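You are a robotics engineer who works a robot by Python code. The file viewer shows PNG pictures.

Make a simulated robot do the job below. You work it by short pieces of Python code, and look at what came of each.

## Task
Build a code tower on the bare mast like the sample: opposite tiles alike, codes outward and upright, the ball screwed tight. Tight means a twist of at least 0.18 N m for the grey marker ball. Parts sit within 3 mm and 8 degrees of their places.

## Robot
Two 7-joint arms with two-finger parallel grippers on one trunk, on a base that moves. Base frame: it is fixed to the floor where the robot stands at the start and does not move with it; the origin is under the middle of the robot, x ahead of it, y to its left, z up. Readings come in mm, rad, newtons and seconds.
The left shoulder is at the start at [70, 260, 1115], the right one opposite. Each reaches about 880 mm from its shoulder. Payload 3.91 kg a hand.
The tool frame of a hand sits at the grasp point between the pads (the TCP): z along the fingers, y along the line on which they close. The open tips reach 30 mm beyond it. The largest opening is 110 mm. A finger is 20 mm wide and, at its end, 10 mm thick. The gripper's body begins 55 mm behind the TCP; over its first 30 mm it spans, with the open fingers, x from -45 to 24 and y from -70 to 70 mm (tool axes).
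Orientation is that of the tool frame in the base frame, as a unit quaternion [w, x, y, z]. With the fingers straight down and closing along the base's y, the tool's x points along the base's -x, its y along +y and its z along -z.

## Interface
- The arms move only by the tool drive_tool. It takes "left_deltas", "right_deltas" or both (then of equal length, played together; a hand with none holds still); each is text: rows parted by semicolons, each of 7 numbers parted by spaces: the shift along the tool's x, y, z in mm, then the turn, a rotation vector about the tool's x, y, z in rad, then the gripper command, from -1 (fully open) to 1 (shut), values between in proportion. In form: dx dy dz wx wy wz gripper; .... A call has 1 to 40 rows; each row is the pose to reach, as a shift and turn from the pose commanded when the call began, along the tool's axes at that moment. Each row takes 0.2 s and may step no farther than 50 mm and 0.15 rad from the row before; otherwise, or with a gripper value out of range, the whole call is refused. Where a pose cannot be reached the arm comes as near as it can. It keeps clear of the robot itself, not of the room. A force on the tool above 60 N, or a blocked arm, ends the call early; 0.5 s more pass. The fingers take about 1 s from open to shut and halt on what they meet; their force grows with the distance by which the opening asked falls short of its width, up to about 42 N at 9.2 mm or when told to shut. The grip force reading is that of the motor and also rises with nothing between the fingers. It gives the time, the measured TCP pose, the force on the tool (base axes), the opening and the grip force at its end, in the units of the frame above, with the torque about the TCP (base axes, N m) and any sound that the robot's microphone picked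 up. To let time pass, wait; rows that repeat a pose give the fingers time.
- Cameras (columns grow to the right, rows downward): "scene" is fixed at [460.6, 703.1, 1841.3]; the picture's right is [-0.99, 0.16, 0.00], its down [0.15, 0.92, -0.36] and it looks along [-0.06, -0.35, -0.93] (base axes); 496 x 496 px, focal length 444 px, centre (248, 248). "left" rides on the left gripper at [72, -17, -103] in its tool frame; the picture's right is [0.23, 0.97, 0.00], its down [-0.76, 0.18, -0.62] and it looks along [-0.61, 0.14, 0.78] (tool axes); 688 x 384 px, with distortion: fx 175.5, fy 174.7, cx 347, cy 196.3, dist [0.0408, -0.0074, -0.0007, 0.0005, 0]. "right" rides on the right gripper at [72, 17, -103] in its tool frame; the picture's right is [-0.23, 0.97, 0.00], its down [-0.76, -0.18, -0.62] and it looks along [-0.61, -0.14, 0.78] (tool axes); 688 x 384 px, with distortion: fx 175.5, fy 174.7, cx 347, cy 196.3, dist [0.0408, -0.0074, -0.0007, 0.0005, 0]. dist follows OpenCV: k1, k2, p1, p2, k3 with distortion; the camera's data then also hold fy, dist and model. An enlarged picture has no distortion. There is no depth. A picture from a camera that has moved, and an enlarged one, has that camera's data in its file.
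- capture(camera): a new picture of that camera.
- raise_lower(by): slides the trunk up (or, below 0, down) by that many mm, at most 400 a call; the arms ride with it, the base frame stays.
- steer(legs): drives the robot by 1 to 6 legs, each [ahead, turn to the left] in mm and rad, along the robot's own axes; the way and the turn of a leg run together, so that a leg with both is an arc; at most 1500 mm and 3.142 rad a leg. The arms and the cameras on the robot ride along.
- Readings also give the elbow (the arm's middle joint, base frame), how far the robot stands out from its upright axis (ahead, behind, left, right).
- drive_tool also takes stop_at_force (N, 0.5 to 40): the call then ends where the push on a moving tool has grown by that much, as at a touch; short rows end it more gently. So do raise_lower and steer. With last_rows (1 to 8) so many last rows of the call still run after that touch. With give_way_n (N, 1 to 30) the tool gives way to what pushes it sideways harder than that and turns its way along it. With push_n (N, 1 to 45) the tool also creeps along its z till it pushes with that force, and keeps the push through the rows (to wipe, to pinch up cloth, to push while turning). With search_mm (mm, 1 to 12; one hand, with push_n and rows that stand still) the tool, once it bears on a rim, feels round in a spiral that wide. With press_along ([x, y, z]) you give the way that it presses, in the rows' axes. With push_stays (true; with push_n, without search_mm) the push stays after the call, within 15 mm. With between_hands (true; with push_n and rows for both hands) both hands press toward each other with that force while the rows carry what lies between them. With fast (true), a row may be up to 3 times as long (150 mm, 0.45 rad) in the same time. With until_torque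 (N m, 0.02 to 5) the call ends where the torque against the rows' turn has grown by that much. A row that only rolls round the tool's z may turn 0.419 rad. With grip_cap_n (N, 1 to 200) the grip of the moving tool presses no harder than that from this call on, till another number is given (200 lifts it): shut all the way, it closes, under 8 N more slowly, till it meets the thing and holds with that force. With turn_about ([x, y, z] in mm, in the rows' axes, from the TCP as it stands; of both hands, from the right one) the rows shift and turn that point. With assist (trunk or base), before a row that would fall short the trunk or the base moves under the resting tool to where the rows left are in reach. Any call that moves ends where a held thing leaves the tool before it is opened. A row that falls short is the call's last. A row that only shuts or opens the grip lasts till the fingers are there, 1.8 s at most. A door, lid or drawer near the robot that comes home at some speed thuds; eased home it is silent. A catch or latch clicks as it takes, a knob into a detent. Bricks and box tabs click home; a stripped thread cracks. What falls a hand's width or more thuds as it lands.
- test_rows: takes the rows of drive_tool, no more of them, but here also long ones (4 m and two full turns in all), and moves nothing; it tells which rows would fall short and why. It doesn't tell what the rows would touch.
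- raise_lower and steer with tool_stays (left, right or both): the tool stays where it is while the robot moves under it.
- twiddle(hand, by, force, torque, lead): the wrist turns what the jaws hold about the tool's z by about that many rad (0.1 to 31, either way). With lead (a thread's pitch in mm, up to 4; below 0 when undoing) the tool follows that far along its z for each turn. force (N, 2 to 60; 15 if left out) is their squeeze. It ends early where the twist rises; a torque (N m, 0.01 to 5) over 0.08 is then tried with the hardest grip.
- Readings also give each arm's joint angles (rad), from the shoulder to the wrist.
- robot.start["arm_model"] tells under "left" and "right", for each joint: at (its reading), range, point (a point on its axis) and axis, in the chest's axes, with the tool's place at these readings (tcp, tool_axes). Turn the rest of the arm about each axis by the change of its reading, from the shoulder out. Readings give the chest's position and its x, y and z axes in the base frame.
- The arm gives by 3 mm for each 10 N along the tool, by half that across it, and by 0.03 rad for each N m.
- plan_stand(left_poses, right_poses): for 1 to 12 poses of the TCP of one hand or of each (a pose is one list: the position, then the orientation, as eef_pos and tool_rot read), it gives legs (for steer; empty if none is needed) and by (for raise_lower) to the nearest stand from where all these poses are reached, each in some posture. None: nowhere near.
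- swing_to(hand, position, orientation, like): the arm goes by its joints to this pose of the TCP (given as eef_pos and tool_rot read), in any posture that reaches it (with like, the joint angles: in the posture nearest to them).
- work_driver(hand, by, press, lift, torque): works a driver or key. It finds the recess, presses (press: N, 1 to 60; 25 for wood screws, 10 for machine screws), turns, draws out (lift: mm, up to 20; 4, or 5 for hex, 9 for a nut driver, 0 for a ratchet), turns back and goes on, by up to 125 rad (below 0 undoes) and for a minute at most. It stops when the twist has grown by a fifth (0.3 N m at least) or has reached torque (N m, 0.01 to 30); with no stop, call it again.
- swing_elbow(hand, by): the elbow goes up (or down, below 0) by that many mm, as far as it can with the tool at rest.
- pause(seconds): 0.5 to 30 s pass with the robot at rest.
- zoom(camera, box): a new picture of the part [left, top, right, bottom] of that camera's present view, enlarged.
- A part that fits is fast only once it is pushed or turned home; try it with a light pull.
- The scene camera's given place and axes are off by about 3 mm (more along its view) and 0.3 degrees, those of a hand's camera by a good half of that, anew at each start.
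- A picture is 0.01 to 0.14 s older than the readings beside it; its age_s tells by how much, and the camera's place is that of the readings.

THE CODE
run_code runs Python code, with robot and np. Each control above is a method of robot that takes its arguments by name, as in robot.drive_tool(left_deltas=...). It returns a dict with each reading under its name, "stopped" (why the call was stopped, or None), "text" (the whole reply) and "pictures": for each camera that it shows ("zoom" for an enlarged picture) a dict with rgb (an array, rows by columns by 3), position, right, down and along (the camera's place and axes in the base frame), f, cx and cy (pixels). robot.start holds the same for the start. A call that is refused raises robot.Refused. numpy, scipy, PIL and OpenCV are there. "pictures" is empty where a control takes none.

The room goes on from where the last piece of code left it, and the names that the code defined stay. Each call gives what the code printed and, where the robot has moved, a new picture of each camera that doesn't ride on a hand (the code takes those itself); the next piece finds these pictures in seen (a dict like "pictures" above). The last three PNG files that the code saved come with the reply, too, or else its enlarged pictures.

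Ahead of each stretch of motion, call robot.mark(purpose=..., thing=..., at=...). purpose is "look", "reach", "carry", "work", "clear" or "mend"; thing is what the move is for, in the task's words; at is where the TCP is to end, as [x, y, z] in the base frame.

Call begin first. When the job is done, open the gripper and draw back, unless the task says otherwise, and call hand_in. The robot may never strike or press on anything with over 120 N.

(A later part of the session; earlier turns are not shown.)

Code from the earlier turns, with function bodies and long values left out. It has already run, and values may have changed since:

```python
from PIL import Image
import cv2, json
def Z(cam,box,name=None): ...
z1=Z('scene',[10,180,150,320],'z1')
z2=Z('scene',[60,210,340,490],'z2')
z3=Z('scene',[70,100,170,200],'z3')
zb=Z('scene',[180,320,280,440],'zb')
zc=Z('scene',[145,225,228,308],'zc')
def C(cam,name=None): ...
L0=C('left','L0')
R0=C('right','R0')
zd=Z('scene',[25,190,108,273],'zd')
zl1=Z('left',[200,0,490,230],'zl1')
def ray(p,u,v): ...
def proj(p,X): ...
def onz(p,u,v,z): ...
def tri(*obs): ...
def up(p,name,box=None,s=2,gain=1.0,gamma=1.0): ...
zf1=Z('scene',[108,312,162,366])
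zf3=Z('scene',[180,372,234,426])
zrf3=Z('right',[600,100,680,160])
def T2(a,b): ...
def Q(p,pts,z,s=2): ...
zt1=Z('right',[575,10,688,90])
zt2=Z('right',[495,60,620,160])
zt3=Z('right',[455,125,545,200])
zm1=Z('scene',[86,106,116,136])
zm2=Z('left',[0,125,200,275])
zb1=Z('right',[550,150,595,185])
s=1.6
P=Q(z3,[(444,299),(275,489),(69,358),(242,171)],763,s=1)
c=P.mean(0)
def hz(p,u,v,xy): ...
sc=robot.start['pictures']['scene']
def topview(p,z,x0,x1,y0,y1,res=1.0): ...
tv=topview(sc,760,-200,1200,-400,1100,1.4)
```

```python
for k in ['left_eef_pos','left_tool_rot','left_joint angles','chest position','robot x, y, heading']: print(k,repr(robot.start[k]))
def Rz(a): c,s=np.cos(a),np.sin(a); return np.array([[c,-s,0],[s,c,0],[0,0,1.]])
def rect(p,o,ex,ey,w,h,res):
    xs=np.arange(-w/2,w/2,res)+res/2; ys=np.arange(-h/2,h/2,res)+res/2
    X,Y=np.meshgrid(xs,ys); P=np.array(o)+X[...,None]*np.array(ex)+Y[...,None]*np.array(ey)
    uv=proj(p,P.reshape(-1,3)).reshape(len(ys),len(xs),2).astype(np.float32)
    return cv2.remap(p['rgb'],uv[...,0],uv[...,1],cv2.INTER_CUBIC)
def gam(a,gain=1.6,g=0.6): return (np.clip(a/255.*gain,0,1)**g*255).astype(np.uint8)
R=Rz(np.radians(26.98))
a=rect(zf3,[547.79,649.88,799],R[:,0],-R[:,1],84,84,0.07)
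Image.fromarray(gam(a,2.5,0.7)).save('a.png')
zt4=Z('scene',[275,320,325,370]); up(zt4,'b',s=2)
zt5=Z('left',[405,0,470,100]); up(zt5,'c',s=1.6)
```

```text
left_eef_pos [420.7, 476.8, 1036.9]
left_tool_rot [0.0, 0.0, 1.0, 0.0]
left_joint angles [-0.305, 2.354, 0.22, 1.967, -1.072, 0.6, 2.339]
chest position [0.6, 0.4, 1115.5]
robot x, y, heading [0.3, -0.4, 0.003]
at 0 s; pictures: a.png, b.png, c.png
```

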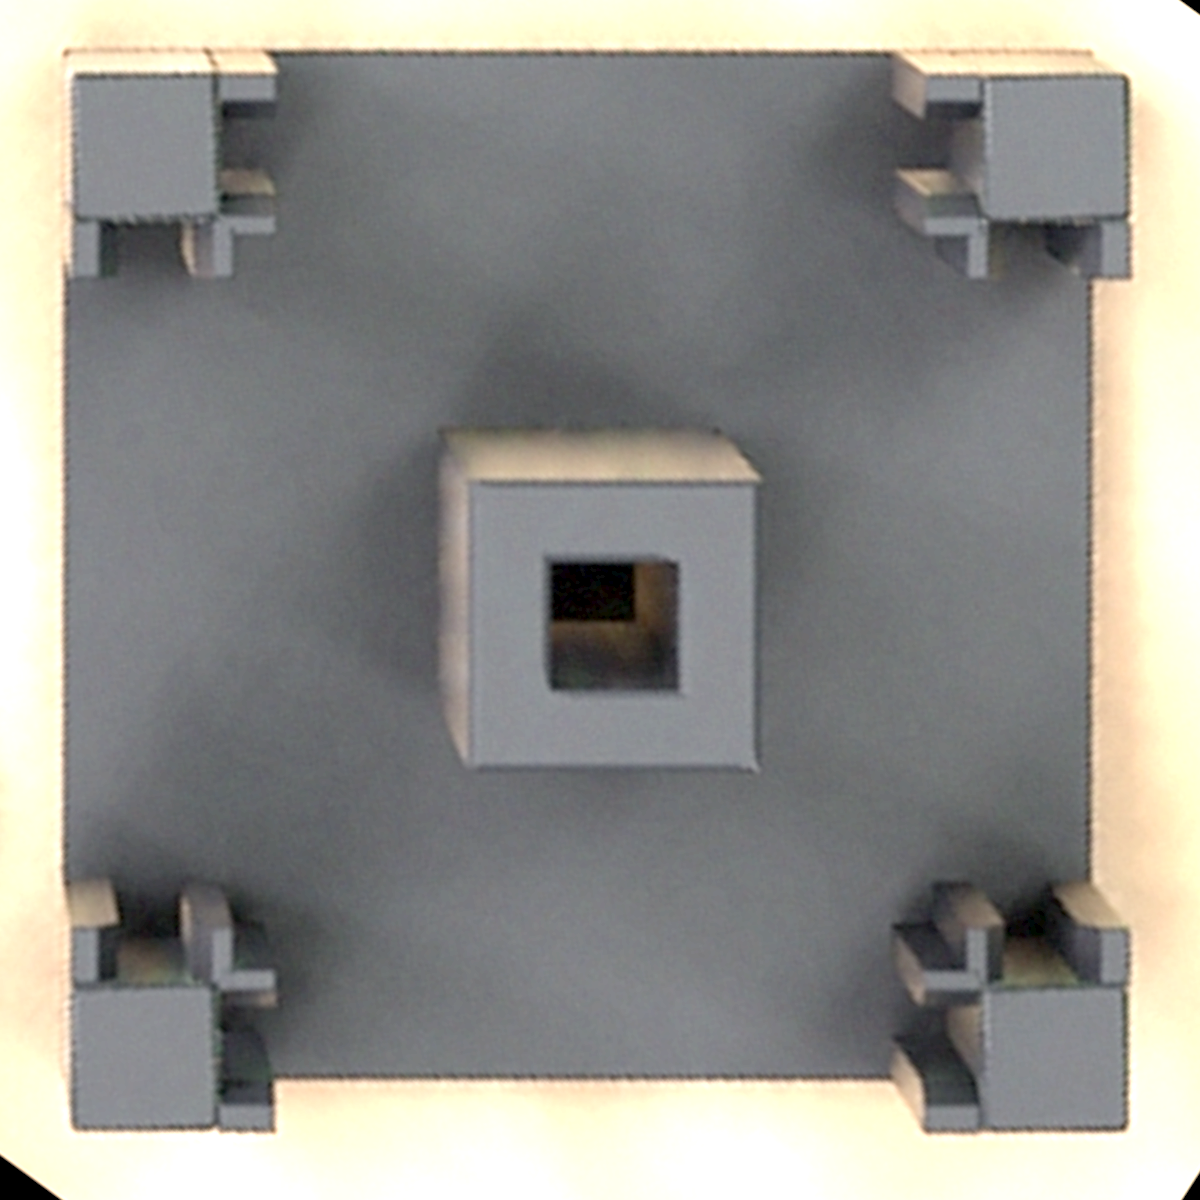

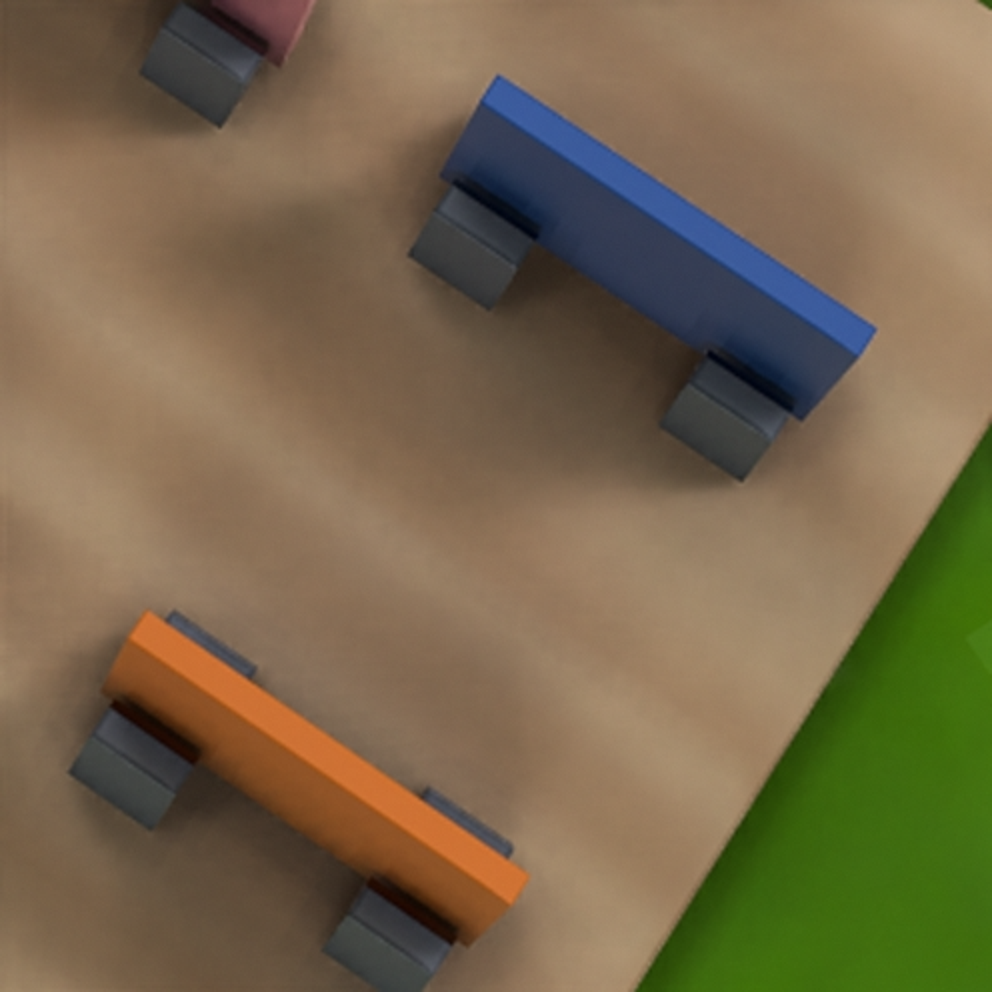

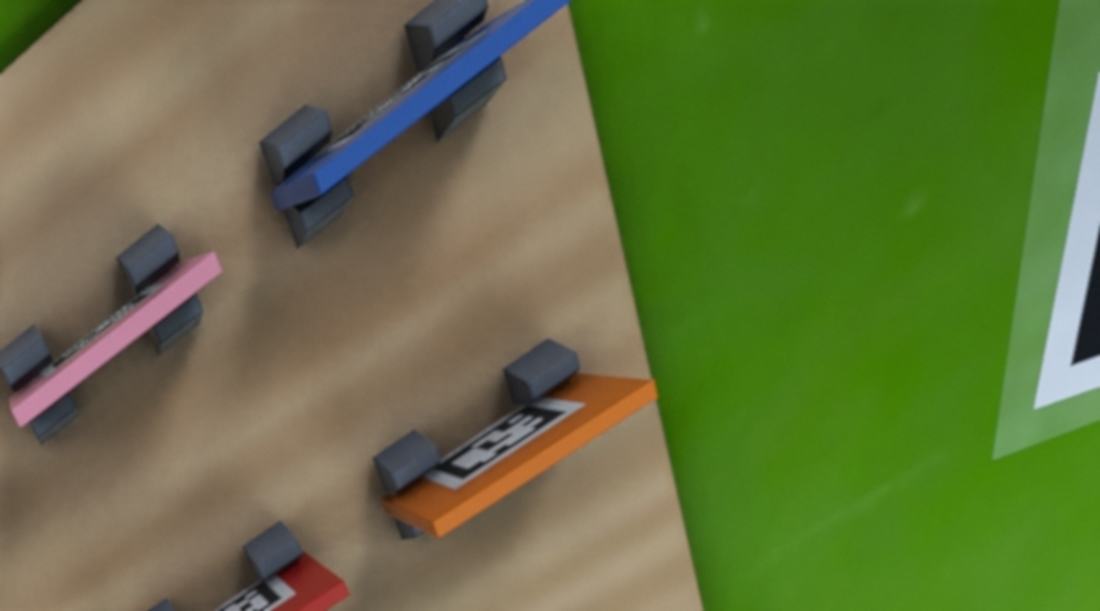

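```python
Q(zt4,[(498,75),(876,329),(859,356),(481,102)],814)
Q(zt4,[(150,611),(528,877),(511,904),(133,637)],814)
print(tri((zt4,150/2,611/2),(zt5,431/1.6,520/1.6)),tri((zt4,528/2,877/2),(zt5,654/1.6,380/1.6)))
from scipy.spatial.transform import Rotation as Rot
from scipy.optimize import least_squares
from scipy.ndimage import map_coordinates, gaussian_filter
def box(x0,x1,y0,y1,z0,z1): return np.array([[x0,y0,z0],[x1,y1,z1]],float)
def box_edges(b,which='all'):
    (x0,y0,z0),(x1,y1,z1)=b; E=[]
    for z in ([z0,z1] if which=='all' else [z1]):
        c=[(x0,y0,z),(x1,y0,z),(x1,y1,z),(x0,y1,z)]
        E+=[(c[i],c[(i+1)%4]) for i in range(4)]
    if which!='top': E+=[((x,y,z0),(x,y,z1)) for x in (x0,x1) for y in (y0,y1)]
    return [np.array(e,float) for e in E]
def rot4(items):
    out=[]
    for k in range(4):
        R=Rz(k*np.pi/2)
        for e in items: out.append(np.round(np.array(e,float)@R.T,6))
    return out
def rot4b(bs): return [np.array([b.min(0),b.max(0)]) for b in rot4(bs)]
def m_tile(w=52,t=4,h=50):
    b=box(-w/2,w/2,-t/2,t/2,0,h); return dict(boxes=[b],edges=box_edges(b))
def m_frame(hp=35.,hh=54.,hb=3.,W=37.):
    boxes=[box(-W,W,-W,W,0,hb),box(-10,10,-10,10,0,hh)]+rot4b([box(27,W,27,W,0,hp),box(23,27,34,W,0,hp-.5),box(34,W,23,27,0,hp-.5),box(23,27,26,29,0,hp-.5),box(26,29,23,27,0,hp-.5)])
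    e=[[(-W,W,0),(W,W,0)],[(-23,W,hb),(23,W,hb)],[(W,W,0),(W,W,hp)],[(27,W,hp),(W,W,hp)],[(W,27,hp),(W,W,hp)],[(27,27,hp),(27,W,hp)],[(27,27,hp),(W,27,hp)],
       [(23,W,hb),(23,W,hp-1)],[(W,23,hb),(W,23,hp-1)],[(-10,10,hh),(10,10,hh)],[(10,10,hb),(10,10,hh)],[(-4.5,4.5,hh),(4.5,4.5,hh)]]
    return dict(boxes=boxes,edges=rot4(e))
def m_plate(W=38.,t=3.,hh=13.,H=10.):
    b=box(-W,W,-W,W,0,t); h=box(-H,H,-H,H,t,hh)
    return dict(boxes=[b,h],edges=box_edges(b)+box_edges(h)+rot4([[(-4.5,4.5,hh),(4.5,4.5,hh)]]))
def m_mast(W=75.,t=12.,h=204.):
    b=box(-W,W,-W,W,-t,0); m=box(-4,4,-4,4,0,h)
    return dict(boxes=[b,m],edges=box_edges(b)+box_edges(m))
def pose(x,y,z,yaw=0,rx=0,ry=0): # degrees; tilts about the object's own axes
    T=np.eye(4); T[:3,:3]=Rz(np.radians(yaw))@Rot.from_rotvec(np.radians([rx,ry,0])).as_matrix(); T[:3,3]=x,y,z; return T
def app(T,P): return np.asarray(P,float)@T[:3,:3].T+T[:3,3]
def hidden(P,cam,occ,eps=0.15):
    hid=np.zeros(len(P),bool)
    for T,boxes in occ:
        Pl=(P-T[:3,3])@T[:3,:3]; cl=(cam-T[:3,3])@T[:3,:3]; D=cl-Pl; D[np.abs(D)<1e-9]=1e-9
        for b in boxes:
            t0=(b[0]+eps-Pl)/D; t1=(b[1]-eps-Pl)/D
            tn=np.minimum(t0,t1).max(1); tf=np.maximum(t0,t1).min(1)
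            hid|=(tn<tf)&(tf>0)&(tn<1)
    return hid
def samples(model,step):
    I=[];S=[]
    for i,e in enumerate(model['edges']):
        L=np.linalg.norm(e[1]-e[0]); n=max(2,int(L/step)); m=min(0.25,0.8/L)
        for s in np.linspace(m,1-m,n): I.append(i);S.append(s)
    return np.array(I),np.array(S)
def pts(model,I,S):
    E=np.array(model['edges']); d=E[I,1]-E[I,0]
    return E[I,0]+S[:,None]*d, d/np.linalg.norm(d,axis=1)[:,None]
def prep(p):
    if '_g' not in p:
        a=(p['rgb'].astype(float)/255+0.01)**0.5*255
        p['_g']=gaussian_filter(a,(0.8,0.8,0))
    return p['_g']
def search(p,uv,n,r,thr=1.5):
    g=prep(p); ts=np.arange(-r-1,r+1.01,0.25); t=np.stack([-n[:,1],n[:,0]],1); prof=0
    for k in (-1.5,0,1.5):
        q=uv[:,None,:]+ts[None,:,None]*n[:,None,:]+k*t[:,None,:]
        prof=prof+np.stack([map_coordinates(g[...,c],[q[...,1]-0.0,q[...,0]-0.0],order=1,mode='nearest') for c in range(3)],-1)/3
    G=np.linalg.norm(prof[:,4:]-prof[:,:-4],axis=-1); tt=ts[2:-2]
    pk=np.zeros_like(G,bool); pk[:,1:-1]=(G[:,1:-1]>=G[:,:-2])&(G[:,1:-1]>G[:,2:])
    sc=np.where(pk&(G>thr),np.sqrt(G)*np.exp(-0.5*(tt/(0.7*r))**2),0); j=sc.argmax(1); ok=sc.max(1)>0; j=np.clip(j,1,G.shape[1]-2); i=np.arange(len(j))
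    a,b,c=G[i,j-1],G[i,j],G[i,j+1]; off=np.clip(0.5*(a-c)/np.minimum(a-2*b+c,-1e-9),-1,1)
    return tt[j]+0.25*off,ok,b
def corr(p,d):  # camera correction in the camera's own axes: shift mm, turn deg
    q=dict(p); M=np.stack([p['right'],p['down'],p['along']],1)
    U,_,Vt=np.linalg.svd(M); M=U@Vt
    q['position']=np.array(p['position'])+M@np.array(d[:3]); M=M@Rot.from_rotvec(np.radians(d[3:6])).as_matrix()
    q['right'],q['down'],q['along']=M.T; return q
def fit(build,x0,sig,rs=(3,2,1.2,0.8),step=2.0,verbose=True,noise=0.15,thr=1.5):
    # build(x)-> (views, objs, extra occluders); objs: list of (T,model); rs, noise in mm
    x=np.array(x0,float); x0=x.copy(); sig=np.array(sig,float); free=sig>0
    for r in rs:
        views,objs,occ=build(x); M=[]
        allocc=[(T,m['boxes']) for T,m in objs]+occ
        for vi,p in enumerate(views):
            prep(p); H,W=p['rgb'].shape[:2]
            for oi,(T,m) in enumerate(objs):
                if 'only' in p and oi not in p['only']: continue
                I,S=samples(m,step); P,D=pts(m,I,S); P=app(T,P); D=D@T[:3,:3].T
                dep=(P-p['position'])@p['along']
                if dep.min()<5: continue
                uv=proj(p,P); k=(uv[:,0]>4)&(uv[:,0]<W-5)&(uv[:,1]>4)&(uv[:,1]<H-5)
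                if k.sum()<3: continue
                k[k]&=~hidden(P[k],np.array(p['position']),allocc+p.get('occ',[]))
                if k.sum()<3: continue
                I,S,P,D,uv,dep=I[k],S[k],P[k],D[k],uv[k],dep[k]
                t=proj(p,P+0.1*D)-uv; tl=np.linalg.norm(t,axis=1); t/=tl[:,None]; n=np.stack([-t[:,1],t[:,0]],1)
                sc=p['f']/dep.mean(); off,ok,st=search(p,uv,n,max(1.5,r*sc),thr); ok&=tl>0.1*sc*0.2
                if ok.sum(): M.append((vi,oi,I[ok],S[ok],(uv+off[:,None]*n)[ok],n[ok],max(0.4,noise*sc),sc))
        def res(y,split=False):
            xx=x.copy(); xx[free]=y; views,objs,_=build(xx); out=[]
            for vi,oi,I,S,q,n,s,sc in M:
                T,m=objs[oi]; e=((proj(views[vi],app(T,pts(m,I,S)[0]))-q)*n).sum(1)
                if split: out.append(e/sc); continue
                e=e/(s*max(1,r/1.0)); out.append(np.sign(e)*np.sqrt(np.log1p(e*e))*0.5)
            if split: return out
            return np.concatenate(out+[(y-x0[free])/sig[free]])
        sol=least_squares(res,x[free],x_scale=np.minimum(sig[free],1),max_nfev=15); x[free]=sol.x
    e=np.concatenate(res(sol.x,True)); sd=np.zeros(len(x)); sd[free]=np.sqrt(np.diag(np.linalg.inv(sol.jac.T@sol.jac)))
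    if verbose: print('n',len(e),'med|e| %.2f'%np.median(np.abs(e)),'inl %.2f'%(np.abs(e)<0.4).mean())
    fit.sd=sd; fit.M=M; fit.e=res(sol.x,True)
    return x
def overlay(p,objs,name=None,s=2,gain=1.4,g=0.7,occ=[],crop=None):
    im=cv2.resize(gam(p['rgb'],gain,g),None,fx=s,fy=s,interpolation=cv2.INTER_CUBIC)
    allocc=[(T,m['boxes']) for T,m in objs]+occ+p.get('occ',[])
    for T,m in objs:
        I,S=samples(m,1.0); P=app(T,pts(m,I,S)[0]); P=P[((P-p['position'])@p['along'])>5]
        if not len(P): continue
        P=P[~hidden(P,np.array(p['position']),allocc)]
        if not len(P): continue
        for u,v in (proj(p,P)+0.5)*s-0.5:
            if 0<=u<im.shape[1] and 0<=v<im.shape[0]: cv2.circle(im,(int(round(u)),int(round(v))),1,(255,0,255),-1)
    if crop: im=im[int(crop[1]*s):int(crop[3]*s),int(crop[0]*s):int(crop[2]*s)]
    if name: Image.fromarray(im).save(name+'.png')
    return im
# the same point in the plain and the enlarged picture
X=[547.79,649.88,799]; print(proj(sc,X),proj(zf3,X),zf3['f'],zf3['cx'],zf3['cy'])
```

```text
c [291.553 542.389 814.   ] sides [51.914  3.782 51.857  3.822] ang [46.098 46.263 46.141 47.114]
c [343.54  596.578 814.   ] sides [51.529  3.621 51.536  3.565] ang [45.683 46.268 45.621 46.166]
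(array([360.2, 577. , 811.4]), [0.3, 0.3]) (array([323.2, 613.4, 814.5]), [0.7, 0.7])
[[205.563 398.007]] [[234.842 238.72 ]] 4074.2 624.6 -1139.0
at 0 s; pictures: none, as the robot has not moved
```

```python
import inspect,time
def search(p,uv,n,r,thr=1.5):
    g=prep(p); ts=np.arange(-r-1,r+1.01,0.25); t=np.stack([-n[:,1],n[:,0]],1); prof=0
    for k in (-1.5,0,1.5):
        q=uv[:,None,:]+ts[None,:,None]*n[:,None,:]+k*t[:,None,:]-0.5
        prof=prof+np.stack([map_coordinates(g[...,c],[q[...,1],q[...,0]],order=1,mode='nearest') for c in range(3)],-1)/3
    G=np.linalg.norm(prof[:,4:]-prof[:,:-4],axis=-1); tt=ts[2:-2]
    pk=np.zeros_like(G,bool); pk[:,1:-1]=(G[:,1:-1]>=G[:,:-2])&(G[:,1:-1]>G[:,2:])
    sc=np.where(pk&(G>thr),np.sqrt(G)*np.exp(-0.5*(tt/(0.7*r))**2),0); j=sc.argmax(1); ok=sc.max(1)>0; j=np.clip(j,1,G.shape[1]-2); i=np.arange(len(j))
    a,b,c=G[i,j-1],G[i,j],G[i,j+1]; off=np.clip(0.5*(a-c)/np.minimum(a-2*b+c,-1e-9),-1,1)
    return tt[j]+0.25*off,ok,b
def qT(pos,q):
    T=np.eye(4); T[:3,:3]=Rot.from_quat([q[1],q[2],q[3],q[0]]).as_matrix(); T[:3,3]=pos; return T
def toolT(r,h): return qT(r[h+'_eef_pos'],r[h+'_tool_rot'])
def grip_boxes(w): return [box(-11,11,w/2,w/2+16,-55,31),box(-11,11,-w/2-16,-w/2,-55,31),box(-45,24,-70,70,-85,-55)]
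S0=robot.start
occ0=[(toolT(S0,h),grip_boxes(110)) for h in ('left','right')]
def zat(cam,base,X,half):
    # enlarged picture around a point; base = plain picture of that camera
    u,v=proj(base,X)[0]; H,W=base['rgb'].shape[:2]; hx=half*(W/H); hy=half
    b=[max(0,u-hx),max(0,v-hy),min(W,u+hx),min(H,v+hy)]
    p=Z(cam,[int(round(t)) for t in b]); p['cam']=cam; return p
U=np.array([np.cos(np.radians(46.1)),np.sin(np.radians(46.1)),0]); V=np.array([-U[1],U[0],0])
t_blue=np.array([291.55,542.39,0]); t_or=np.array([343.54,596.58,0])
yl=onz(zc,(166+276)/2-2,(83+186)/2+4,814); print('yellow',yl,(yl-t_blue)@V/5,(yl-t_blue)@U,(t_or-t_blue)@U,(t_or-t_blue)@V)
pitch=(yl-t_blue)@V/5
names1=['blue','pink','yellow','purple','blue','yellow']; names2=['orange','red','pink','orange','red','purple']
tiles0=[t_blue+V*pitch*i for i in range(6)]+[t_or+V*pitch*i for i in range(6)]
tnames=names1+names2
tv=[(pose(t[0],t[1],764,46.1+90),m_tile()) for t in tiles0]
f1=Q(zf1,[(617,68),(86,341),(309,855),(849,574)],799)
zf2=Z('scene',[117,367,171,421]); up(zf2,'b',s=2,gain=1.6,gamma=0.6)
overlay(z2,tv,'a')
zp=Z('scene',[145,280,245,380]); up(zp,'c',s=2)
```

```text
yellow [561.094 292.019 814.   ] -73.56567333782037 6.496952962532015 75.09662579401666 0.11399277800596043
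c [697.461 488.655 799.   ] sides [73.829 73.029 73.606 73.518] ang [19.422 19.366 19.042 19.191]
at 0 s; pictures: b.png, a.png, c.png
```

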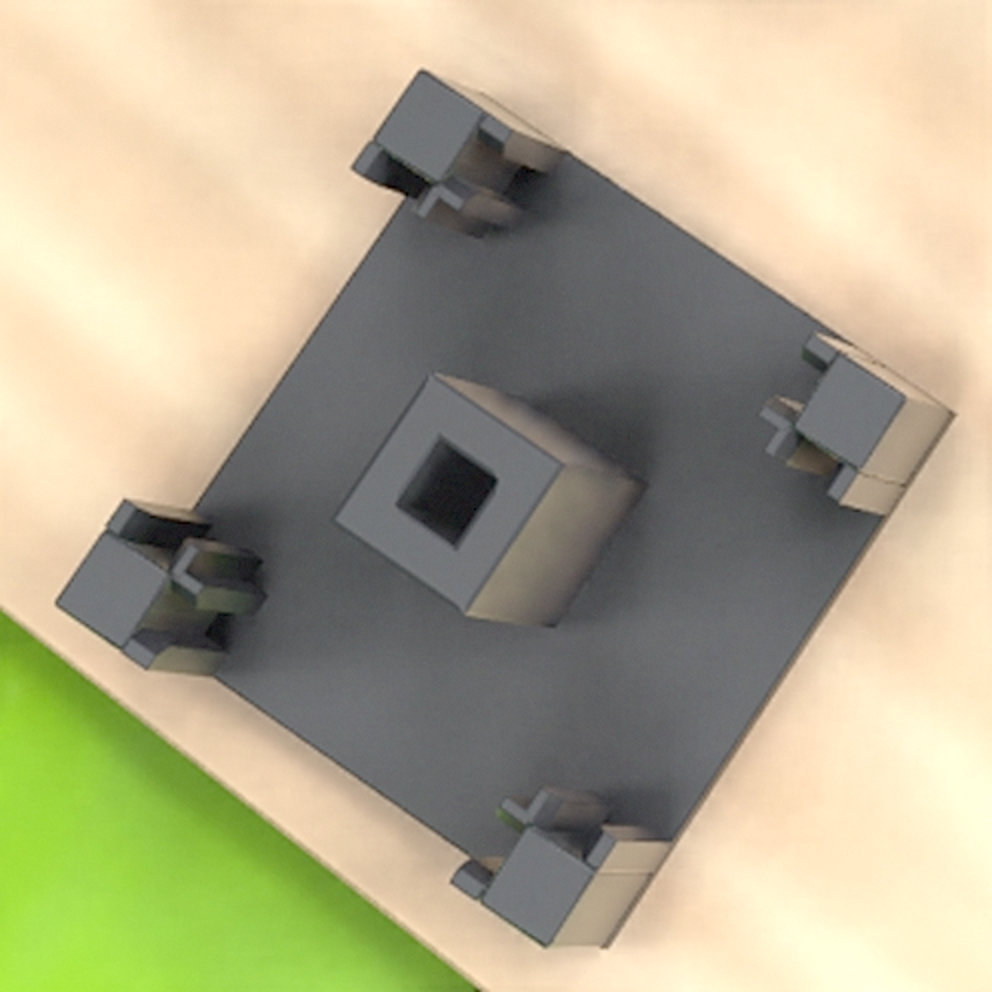

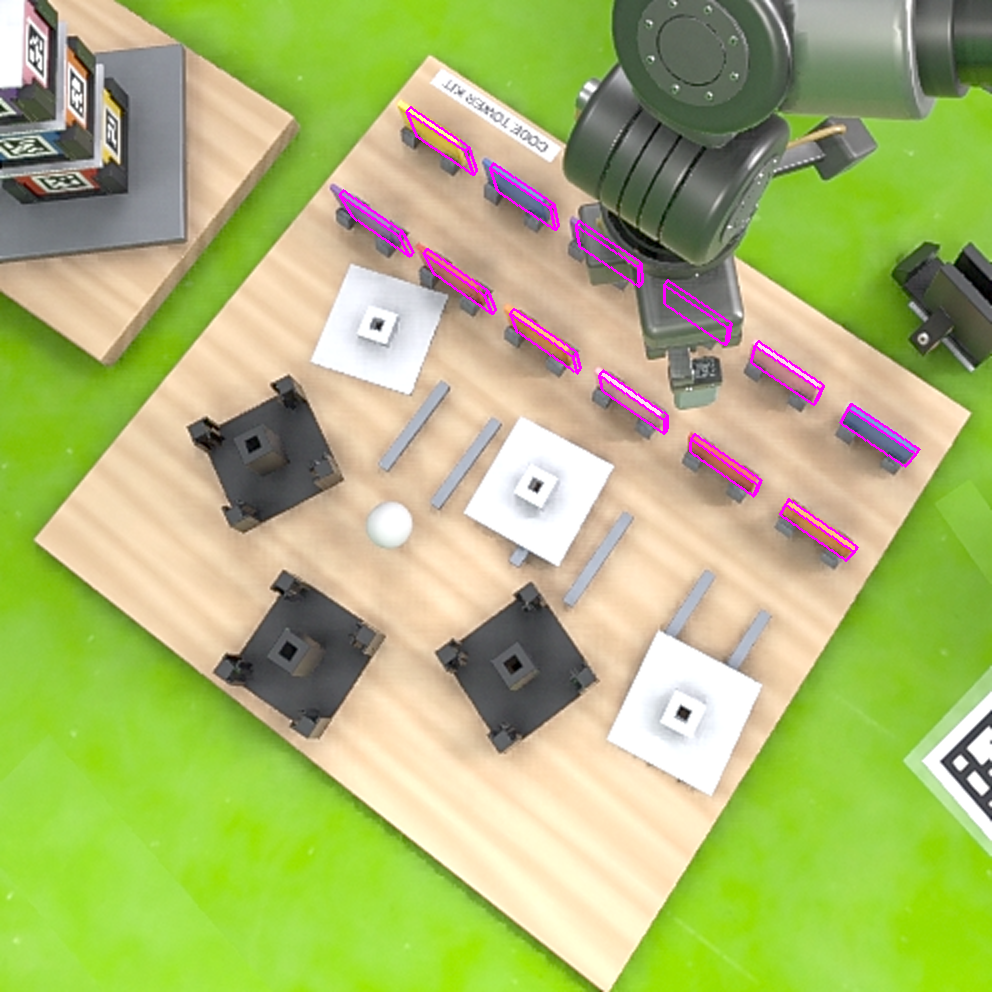

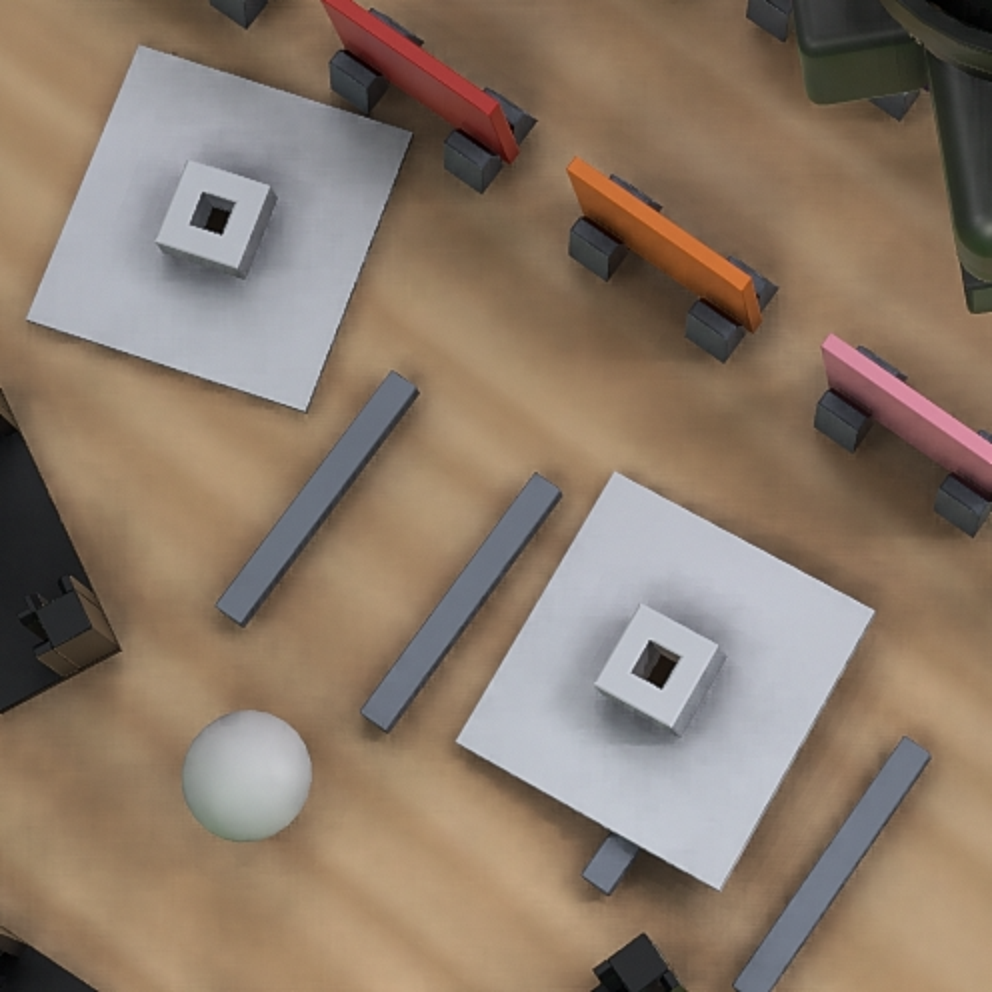

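```python
f2=Q(zf2,[(422,69),(56,603),(547,947),(906,400)],799)
pA=Q(zp,[(140,46),(27,320),(304,411),(411,133)],767)
pB=Q(zp,[(616,472),(457,741),(720,889),(874,611)],772)
pC=Q(zb,[(314,281),(254,408),(374,474),(433,344)],772,s=1)
print([tri((zp,a[0]/2,a[1]/2),(zl1,*b)) for a,b in [((616,472),(336,259)),((457,741),(368,294)),((720,889),(414,269)),((874,611),(381,226))]])
print([tri((zb,*a),(zl1,*b)) for a,b in [((314,281),(468,235)),((254,408),(490,272)),((374,474),(547,239)),((433,344),(528,195))]])
L0['cam']='left';R0['cam']='right';sc['cam']='scene'
tiles0=[t_blue-V*75*i for i in range(6)]+[t_or-V*75*i for i in range(6)]
cent=[t+[0,0,790] for t in tiles0]+[f1.mean(0),f2.mean(0),np.array([547.8,649.9,799]),pA.mean(0),pB.mean(0),pC.mean(0)]
views0=[]
for i,c in enumerate(cent):
    for cam,base,half in (('scene',sc,28),('left',L0,28),('right',R0,28)):
        u,v=proj(base,c)[0]; H,W=base['rgb'].shape[:2]
        if not(5<u<W-5 and 5<v<H-5): continue
        if hidden(c[None],np.array(base['position']),occ0)[0]: continue
        if cam=='scene' and i in (2,3): continue
        p=zat(cam,base,c,half); p['only']=[i]; views0.append(p)
print([(p['cam'],p['only'][0]) for p in views0])
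Image.fromarray(np.zeros((8,8,3),np.uint8)).save('a.png')
```

```text
c [684.181 619.936 799.   ] sides [73.693 73.695 73.422 73.723] ang [49.014 49.041 48.993 48.83 ]
c [616.242 411.4   767.   ] sides [74.009 73.475 73.952 73.345] ang [62.8   62.907 62.901 62.863]
c [520.461 539.661 772.   ] sides [73.468 72.083 73.898 71.524] ang [51.74  52.599 52.18  52.949]
c [447.187 693.09  772.   ] sides [73.617 72.943 73.877 73.481] ang [54.635 53.868 54.216 54.075]
[(array([527.1, 487.6, 769.7]), [1.2, 1.2]), (array([573. , 545.1, 766.4]), [1.1, 1.1]), (array([514.2, 591.2, 778.1]), [0.0, 0.0]), (array([469.5, 532. , 773. ]), [0.5, 0.5])]
[(array([455.6, 641.6, 774.2]), [0.1, 0.1]), (array([499.2, 701.1, 766.3]), [1.0, 1.0]), (array([438.9, 744.7, 770.3]), [0.2, 0.2]), (array([395.9, 684.9, 777.2]), [0.4, 0.4])]
[('scene', 0), ('left', 0), ('scene', 1), ('left', 1), ('right', 1), ('left', 2), ('right', 2), ('left', 3), ('right', 3), ('scene', 4), ('left', 4), ('right', 4), ('scene', 5), ('scene', 6), ('left', 6), ('scene', 7), ('left', 7), ('right', 7), ('scene', 8), ('left', 8), ('right', 8), ('scene', 9), ('left', 9), ('right', 9), ('scene', 10), ('left', 10), ('right', 10), ('scene', 11), ('scene', 12), ('left', 12), ('scene', 13), ('left', 13), ('right', 13), ('scene', 14), ('right', 14), ('scene', 15), ('left', 15), ('right', 15), ('scene', 16), ('left', 16), ('right', 16), ('scene', 17), ('left', 17)]
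at 0 s; pictures: a.png
```

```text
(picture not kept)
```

```python
camd={'scene':np.zeros(6),'left':np.zeros(6),'right':np.zeros(6)}
X0=[[t[0],t[1],764,136.1,0,0] for t in tiles0]+[[697.5,488.6,764,19.3,0,0],[684.2,619.9,764,49,0,0],[547.8,649.9,764,27,0,0],[616.2,411.4,764,62.85,0,0],[520.6,539.6,769,52.3,6,0],[447.2,693.1,769,54.2,2,5]]
X0=np.array(X0)
def models(d): return [m_tile(d[0],d[1],d[2])]*12+[m_frame(d[3],d[4],d[5],d[6])]*3+[m_plate(d[7],d[8],d[9],d[10])]*3
dims=np.array([52,4,50,35,54,3,37,37,3,13,10.])
def fit_one(i,x0,sig,rs,cams=('scene','left','right')):
    ms=models(dims); vs=[corr(p,camd[p['cam']]) for p in views0 if p['only']==[i] and p['cam'] in cams]
    for v in vs: v['only']=[0]; prep(v)
    occ=occ0+[(pose(*X0[j]),ms[j]['boxes']) for j in range(18) if j!=i]
    return fit(lambda x:(vs,[(pose(*x),ms[i])],occ),x0,sig,rs=rs,verbose=False)
for p in views0: prep(p)
t=time.time()
for i in range(18):
    sig=[2,2,.3,1,1,.2] if i<12 else ([2,2,.3,1,.2,.2] if i<16 else [2,2,2,2,4,4])
    X0[i]=fit_one(i,X0[i],sig,(3,2,1.5)); print(i,X0[i],[round(float(np.median(np.abs(e))),2) for e in fit.e])
print(time.time()-t)
```

```text
0 [290.84  541.85  763.642 135.664  -0.414  -0.001] [0.22, 0.15]
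1 [345.72  489.228 763.537 136.027   0.595  -0.131] [0.1, 1.4, 0.16]
2 [399.976 436.289 764.406 135.653  -0.603  -0.057] [0.16, 0.08]
3 [453.797 383.735 764.119 135.854  -0.385  -0.145] [0.16, 0.07]
4 [508.223 331.798 764.245 136.461   1.461   0.01 ] [0.21, 0.4, 0.17]
5 [562.236 280.94  764.002 136.09    0.586   0.128] [0.07]
6 [343.184 597.48  763.68  136.223  -0.653  -0.044] [0.14, 0.15]
7 [398.436 544.532 763.888 135.951  -0.975  -0.074] [0.23, 0.18, 0.61]
8 [452.935 491.664 763.56  135.263  -1.001   0.146] [0.47, 0.25, 0.24]
9 [506.743 438.811 763.239 136.236  -0.438  -0.217] [0.53, 0.2, 0.25]
10 [560.307 387.901 764.776 136.238   0.202   0.02 ] [0.16, 0.81, 0.29]
11 [614.655 335.107 764.004 136.093   0.316   0.029] [0.13]
12 [697.183 488.824 764.75   19.326  -0.031  -0.064] [0.16, 0.67]
13 [684.256 619.894 763.445  49.305   0.113  -0.065] [0.17, 0.96, 0.49]
14 [547.768 649.948 764.568  26.898   0.084  -0.09 ] [0.12, 0.26]
15 [616.953 409.991 763.89   61.445   0.137   0.104] [0.65, 0.67, 0.36]
16 [521.707 538.915 768.284  51.892   5.854  -1.314] [0.37, 0.33, 0.75]
17 [446.844 693.083 770.342  54.368   1.447   6.914] [0.12, 0.23]
2.5885009765625
at 0 s; pictures: none, as the robot has not moved
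```

```python
def build_all(x):
    cd={'scene':x[0:6],'left':x[6:12],'right':x[12:18]}; d=x[18:29]; zb_=x[29]; P=x[30:].reshape(18,6).copy(); P[:16,2]+=zb_
    ms=models(d)
    return [corr(p,cd[p['cam']]) for p in views0],[(pose(*P[i]),ms[i]) for i in range(18)],occ0
P=X0.copy(); P[:16,2]=0; P[12:16,4:]=0; P[:12,5]=0
sigP=np.array([[2,2,0,1,1,0]]*12+[[2,2,0,1,0,0]]*4+[[2,2,2,2,3,3]]*2,float)
xa=np.concatenate([np.zeros(18),dims,[764],P.ravel()])
sg=np.concatenate([[2,2,4,.2,.2,.2],[1.2,1.2,2,.12,.12,.12]*2,[1,.5,1,1,1,.5,.3,.5,.5,1,.5],[3],sigP.ravel()])
t=time.time(); xa=fit(build_all,xa,sg,rs=(2.5,1.8,1.2,0.8),step=3); print(time.time()-t)
print(xa[:18].reshape(3,6)); print('dims',xa[18:29],'zb',xa[29]); print(xa[30:].reshape(18,6))
print([round(float(np.median(np.abs(e))),2) for e in fit.e])
vs,ob,_=build_all(xa)
k=[i for i,p in enumerate(views0) if p['only'][0] in (15,16,17)]
ims=[cv2.resize(overlay(vs[i],ob,None,s=1.5,occ=occ0),None,fx=.6,fy=.6,interpolation=cv2.INTER_AREA) for i in k]
def sheet(ims,n,name):
    H=max(i.shape[0] for i in ims);W=max(i.shape[1] for i in ims); m=(len(ims)+n-1)//n; S=np.zeros((m*H,n*W,3),np.uint8)
    for j,i in enumerate(ims): S[j//n*H:j//n*H+i.shape[0],j%n*W:j%n*W+i.shape[1]]=i
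    Image.fromarray(S).save(name+'.png')
sheet(ims,3,'a')
```

```text
n 6060 med|e| 0.10 inl 0.89
21.367634534835815
[[ 0.282 -1.244 -4.383 -0.024  0.019  0.212]
 [-0.012 -1.575  2.39  -0.119  0.118  0.113]
 [-0.607  0.272 -0.888 -0.136  0.131 -0.161]]
dims [52.284  3.971 49.014 34.954 54.002  3.    37.207 37.322  1.681 13.348 11.025] zb 764.5179027820953
[[290.978 542.915   0.    135.885  -0.055   0.   ]
 [345.119 490.14    0.    135.958   0.154   0.   ]
 [399.478 437.77    0.    135.798  -0.165   0.   ]
 [453.752 385.062   0.    135.825  -0.131   0.   ]
 [507.882 332.322   0.    135.807   0.059   0.   ]
 [562.13  279.615   0.    135.89    0.243   0.   ]
 [343.93  597.709   0.    135.876  -0.81    0.   ]
 [398.177 544.969   0.    135.923  -0.643   0.   ]
 [452.409 492.326   0.    135.769  -0.667   0.   ]
 [506.422 439.406   0.    135.994  -0.206   0.   ]
 [560.641 386.635   0.    135.986  -0.031   0.   ]
 [614.96  333.643   0.    135.895   0.188   0.   ]
 [698.426 487.603   0.     19.083   0.      0.   ]
 [685.708 619.424   0.     48.851   0.      0.   ]
 [548.794 650.118   0.     26.646   0.      0.   ]
 [616.855 409.901   0.     62.626   0.      0.   ]
 [521.154 539.507 770.185  51.895   7.724  -0.986]
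 [447.776 693.864 770.285  54.187   1.092   7.375]]
[0.06, 0.09, 0.08, 0.12, 0.09, 0.09, 0.09, 0.11, 0.07, 0.1, 0.14, 0.05, 0.05, 0.07, 0.07, 0.13, 0.04, 0.08, 0.1, 0.07, 0.1, 0.1, 0.06, 0.11, 0.12, 0.16, 0.05, 0.12, 0.16, 0.16, 0.14, 0.18, 0.16, 0.1, 0.2, 0.09, 0.1, 0.1, 0.06, 0.11, 0.06, 0.04, 0.07]
at 0 s; pictures: a.png
```

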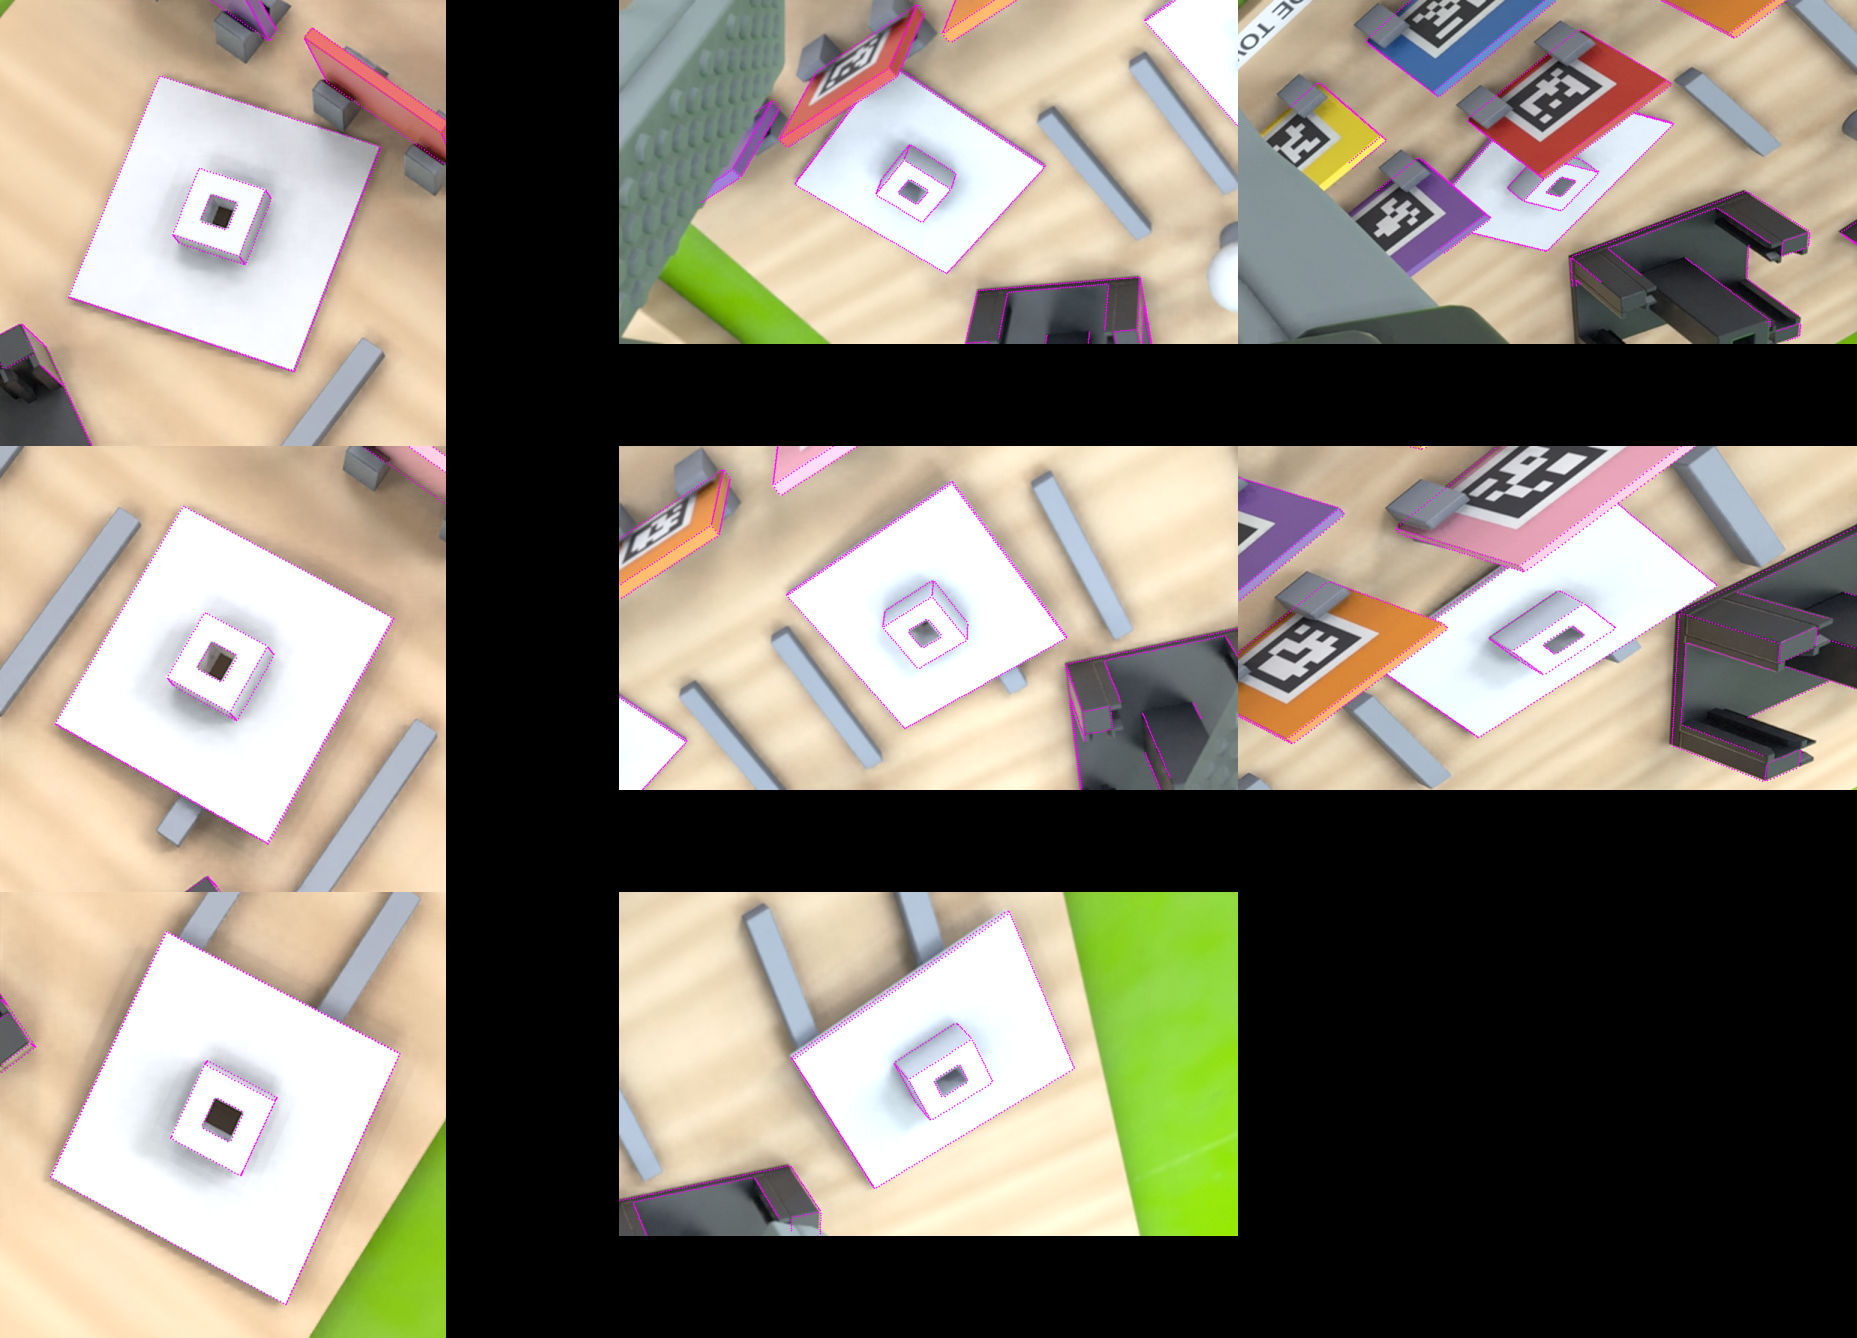

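```python
zms=zat('scene',sc,[703,0,860],48); zms2=zat('scene',sc,[703,0,770],42); zml=Z('left',[55,125,195,215]); zml['cam']='left'; zml2=Z('left',[0,175,130,265]); zml2['cam']='left'
zm1['cam']='scene'
zmr=Z('right',[320,175,420,235]); zmr['cam']='right'
for p in (zms,zms2,zml,zml2,zm1): p['only']=[18]; prep(p)
mv=[zms,zms2,zml,zml2,zm1]
cd0=dict(scene=xa[0:6],left=xa[6:12],right=xa[12:18])
def bm(x):
    vs=[corr(p,cd0[p['cam']]) for p in mv]
    for v in vs: v['only']=[0]
    return vs,[(pose(*x[:4]),m_mast(*x[4:7]))],occ0
xm=fit(bm,[701.6,4.6,773,45.9,74,12,204],[5,5,5,2,3,5,3],rs=(5,3,2,1)); print(xm,[round(float(np.median(np.abs(e))),2) for e in fit.e])
vs,ob,_=bm(xm); sheet([overlay(v,ob,None,s=1.3,occ=occ0) for v in vs],3,'a')
```

```text
n 2465 med|e| 0.17 inl 0.71
[703.51   -0.291 768.496  46.23   75.325  10.766 206.252] [0.12, 0.11, 0.31, 0.25, 0.15]
at 0 s; pictures: none, as the robot has not moved
```

```python
allv=views0+mv
def build_all(x):
    cd={'scene':x[0:6],'left':x[6:12],'right':x[12:18]}; d=x[18:29]; zb_=x[29]; P=x[30:138].reshape(18,6).copy(); P[:16,2]+=zb_
    ms=models(d); m=x[138:]
    return [corr(p,cd[p['cam']]) for p in allv],[(pose(*P[i]),ms[i]) for i in range(18)]+[(pose(*m[:4]),m_mast(*m[4:7]))],occ0
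xb=np.concatenate([xa,xm]); x00=xb.copy()
xb[18:29]=[52,4,49,35,54,3,37,37,2,13.5,11]; xb[142]=75
sg=np.concatenate([[2,2,4,.2,.2,.2],[1.2,1.2,2,.12,.12,.12]*2,[0.01,.01,1,1,1,.5,.01,.01,.5,1,.01],[3],sigP.ravel(),[5,5,5,2,0.01,3,3]])
# priors of the cameras stay at zero
def fit2(build,xs,xp,sig,**k):
    # start at xs with the prior at xp
    fit.start=np.array(xs,float); return fit(build,xp,sig,**k)
import re
def fit(build,x0,sig,rs=(3,2,1.2,0.8),step=2.0,verbose=True,noise=0.15,thr=1.5,start=None):
    x0=np.array(x0,float); x=x0.copy() if start is None else np.array(start,float); sig=np.array(sig,float); free=sig>0
    for r in rs:
        views,objs,occ=build(x); M=[]
        allocc=[(T,m['boxes']) for T,m in objs]+occ
        for vi,p in enumerate(views):
            prep(p); H,W=p['rgb'].shape[:2]
            for oi,(T,m) in enumerate(objs):
                if 'only' in p and oi not in p['only']: continue
                I,S=samples(m,step); P,D=pts(m,I,S); P=app(T,P); D=D@T[:3,:3].T
                dep=(P-p['position'])@p['along']; k=dep>15
                if k.sum()<3: continue
                I,S,P,D,dep=I[k],S[k],P[k],D[k],dep[k]
                uv=proj(p,P); k=(uv[:,0]>4)&(uv[:,0]<W-5)&(uv[:,1]>4)&(uv[:,1]<H-5)
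                if k.sum()<3: continue
                k[k]&=~hidden(P[k],np.array(p['position']),allocc+p.get('occ',[]))
                if k.sum()<3: continue
                I,S,P,D,uv,dep=I[k],S[k],P[k],D[k],uv[k],dep[k]
                t=proj(p,P+0.1*D)-uv; tl=np.linalg.norm(t,axis=1); t/=tl[:,None]; n=np.stack([-t[:,1],t[:,0]],1)
                sc=p['f']/dep.mean(); off,ok,st=search(p,uv,n,max(1.5,r*sc),thr); ok&=tl>0.1*sc*0.2
                if ok.sum(): M.append((vi,oi,I[ok],S[ok],(uv+off[:,None]*n)[ok],n[ok],max(0.4,noise*sc),sc))
        def res(y,split=False):
            xx=x.copy(); xx[free]=y; views,objs,_=build(xx); out=[]
            for vi,oi,I,S,q,n,s,sc in M:
                T,m=objs[oi]; e=((proj(views[vi],app(T,pts(m,I,S)[0]))-q)*n).sum(1)
                if split: out.append(e/sc); continue
                e=e/(s*max(1,r/1.0)); out.append(np.sign(e)*np.sqrt(np.log1p(e*e))*0.5)
            if split: return out
            return np.concatenate(out+[(y-x0[free])/sig[free]])
        sol=least_squares(res,x[free],x_scale=np.minimum(sig[free],1),max_nfev=15); x[free]=sol.x
    fit.e=res(sol.x,True); e=np.concatenate(fit.e); sd=np.zeros(len(x)); sd[free]=np.sqrt(np.diag(np.linalg.inv(sol.jac.T@sol.jac)))
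    fit.q=(len(e),float(np.median(np.abs(e))),float((np.abs(e)<0.4).mean()))
    if verbose: print('n %d med|e| %.2f inl %.2f'%fit.q)
    fit.sd=sd; fit.M=M
    return x
xp=xb.copy(); xp[:18]=0
xb=fit(build_all,xp,sg,rs=(2,1.2,0.8),step=3,start=xb)
print(xb[:18].reshape(3,6)); print('dims',xb[18:29],'zb',xb[29]); print(xb[30:138].reshape(18,6)); print(xb[138:]); print(fit.sd[:30])
vs,ob,_=build_all(xb); sheet([overlay(v,ob,None,s=1.3,occ=occ0) for v in vs[-5:]],3,'b')
```

```text
n 7630 med|e| 0.11 inl 0.85
[[-0.467 -0.301  1.039  0.002  0.047  0.238]
 [-0.526 -0.488  3.397  0.015  0.137  0.166]
 [ 2.196  0.026  0.724 -0.11   0.133 -0.135]]
dims [51.997  3.994 48.739 34.793 53.665  3.    37.    37.025  1.641 13.249 10.995] zb 765.9668569338093
[[292.006 542.302   0.    135.84    0.153   0.   ]
 [345.917 489.931   0.    135.899   0.159   0.   ]
 [399.912 437.807   0.    135.735  -0.113   0.   ]
 [453.827 385.362   0.    135.766  -0.092   0.   ]
 [507.587 332.97    0.    135.776   0.057   0.   ]
 [561.429 280.561   0.    135.803   0.31    0.   ]
 [344.669 596.957   0.    135.839  -0.652   0.   ]
 [398.665 544.445   0.    135.914  -0.564   0.   ]
 [452.549 492.023   0.    135.709  -0.58    0.   ]
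 [506.158 439.333   0.    135.923  -0.059   0.   ]
 [560.028 386.92    0.    135.936   0.02    0.   ]
 [613.962 334.223   0.    135.809   0.273   0.   ]
 [696.989 487.233   0.     19.075   0.      0.   ]
 [684.429 618.255   0.     48.827   0.      0.   ]
 [548.382 648.836   0.     26.676   0.      0.   ]
 [615.899 410.026   0.     62.572   0.      0.   ]
 [520.898 538.917 771.73   51.86    7.763  -1.025]
 [448.038 692.354 772.17   54.149   1.193   7.288]]
[701.922   2.047 769.331  46.215  74.997  10.328 205.319]
[0.58  0.61  0.802 0.022 0.027 0.058 0.436 0.574 0.714 0.017 0.042 0.05  0.442 0.675 0.814 0.016 0.041 0.049 0.01  0.009 0.066 1.    1.    0.5   0.01  0.009
 0.07  0.089 0.009 0.812]
at 0 s; pictures: none, as the robot has not moved
```

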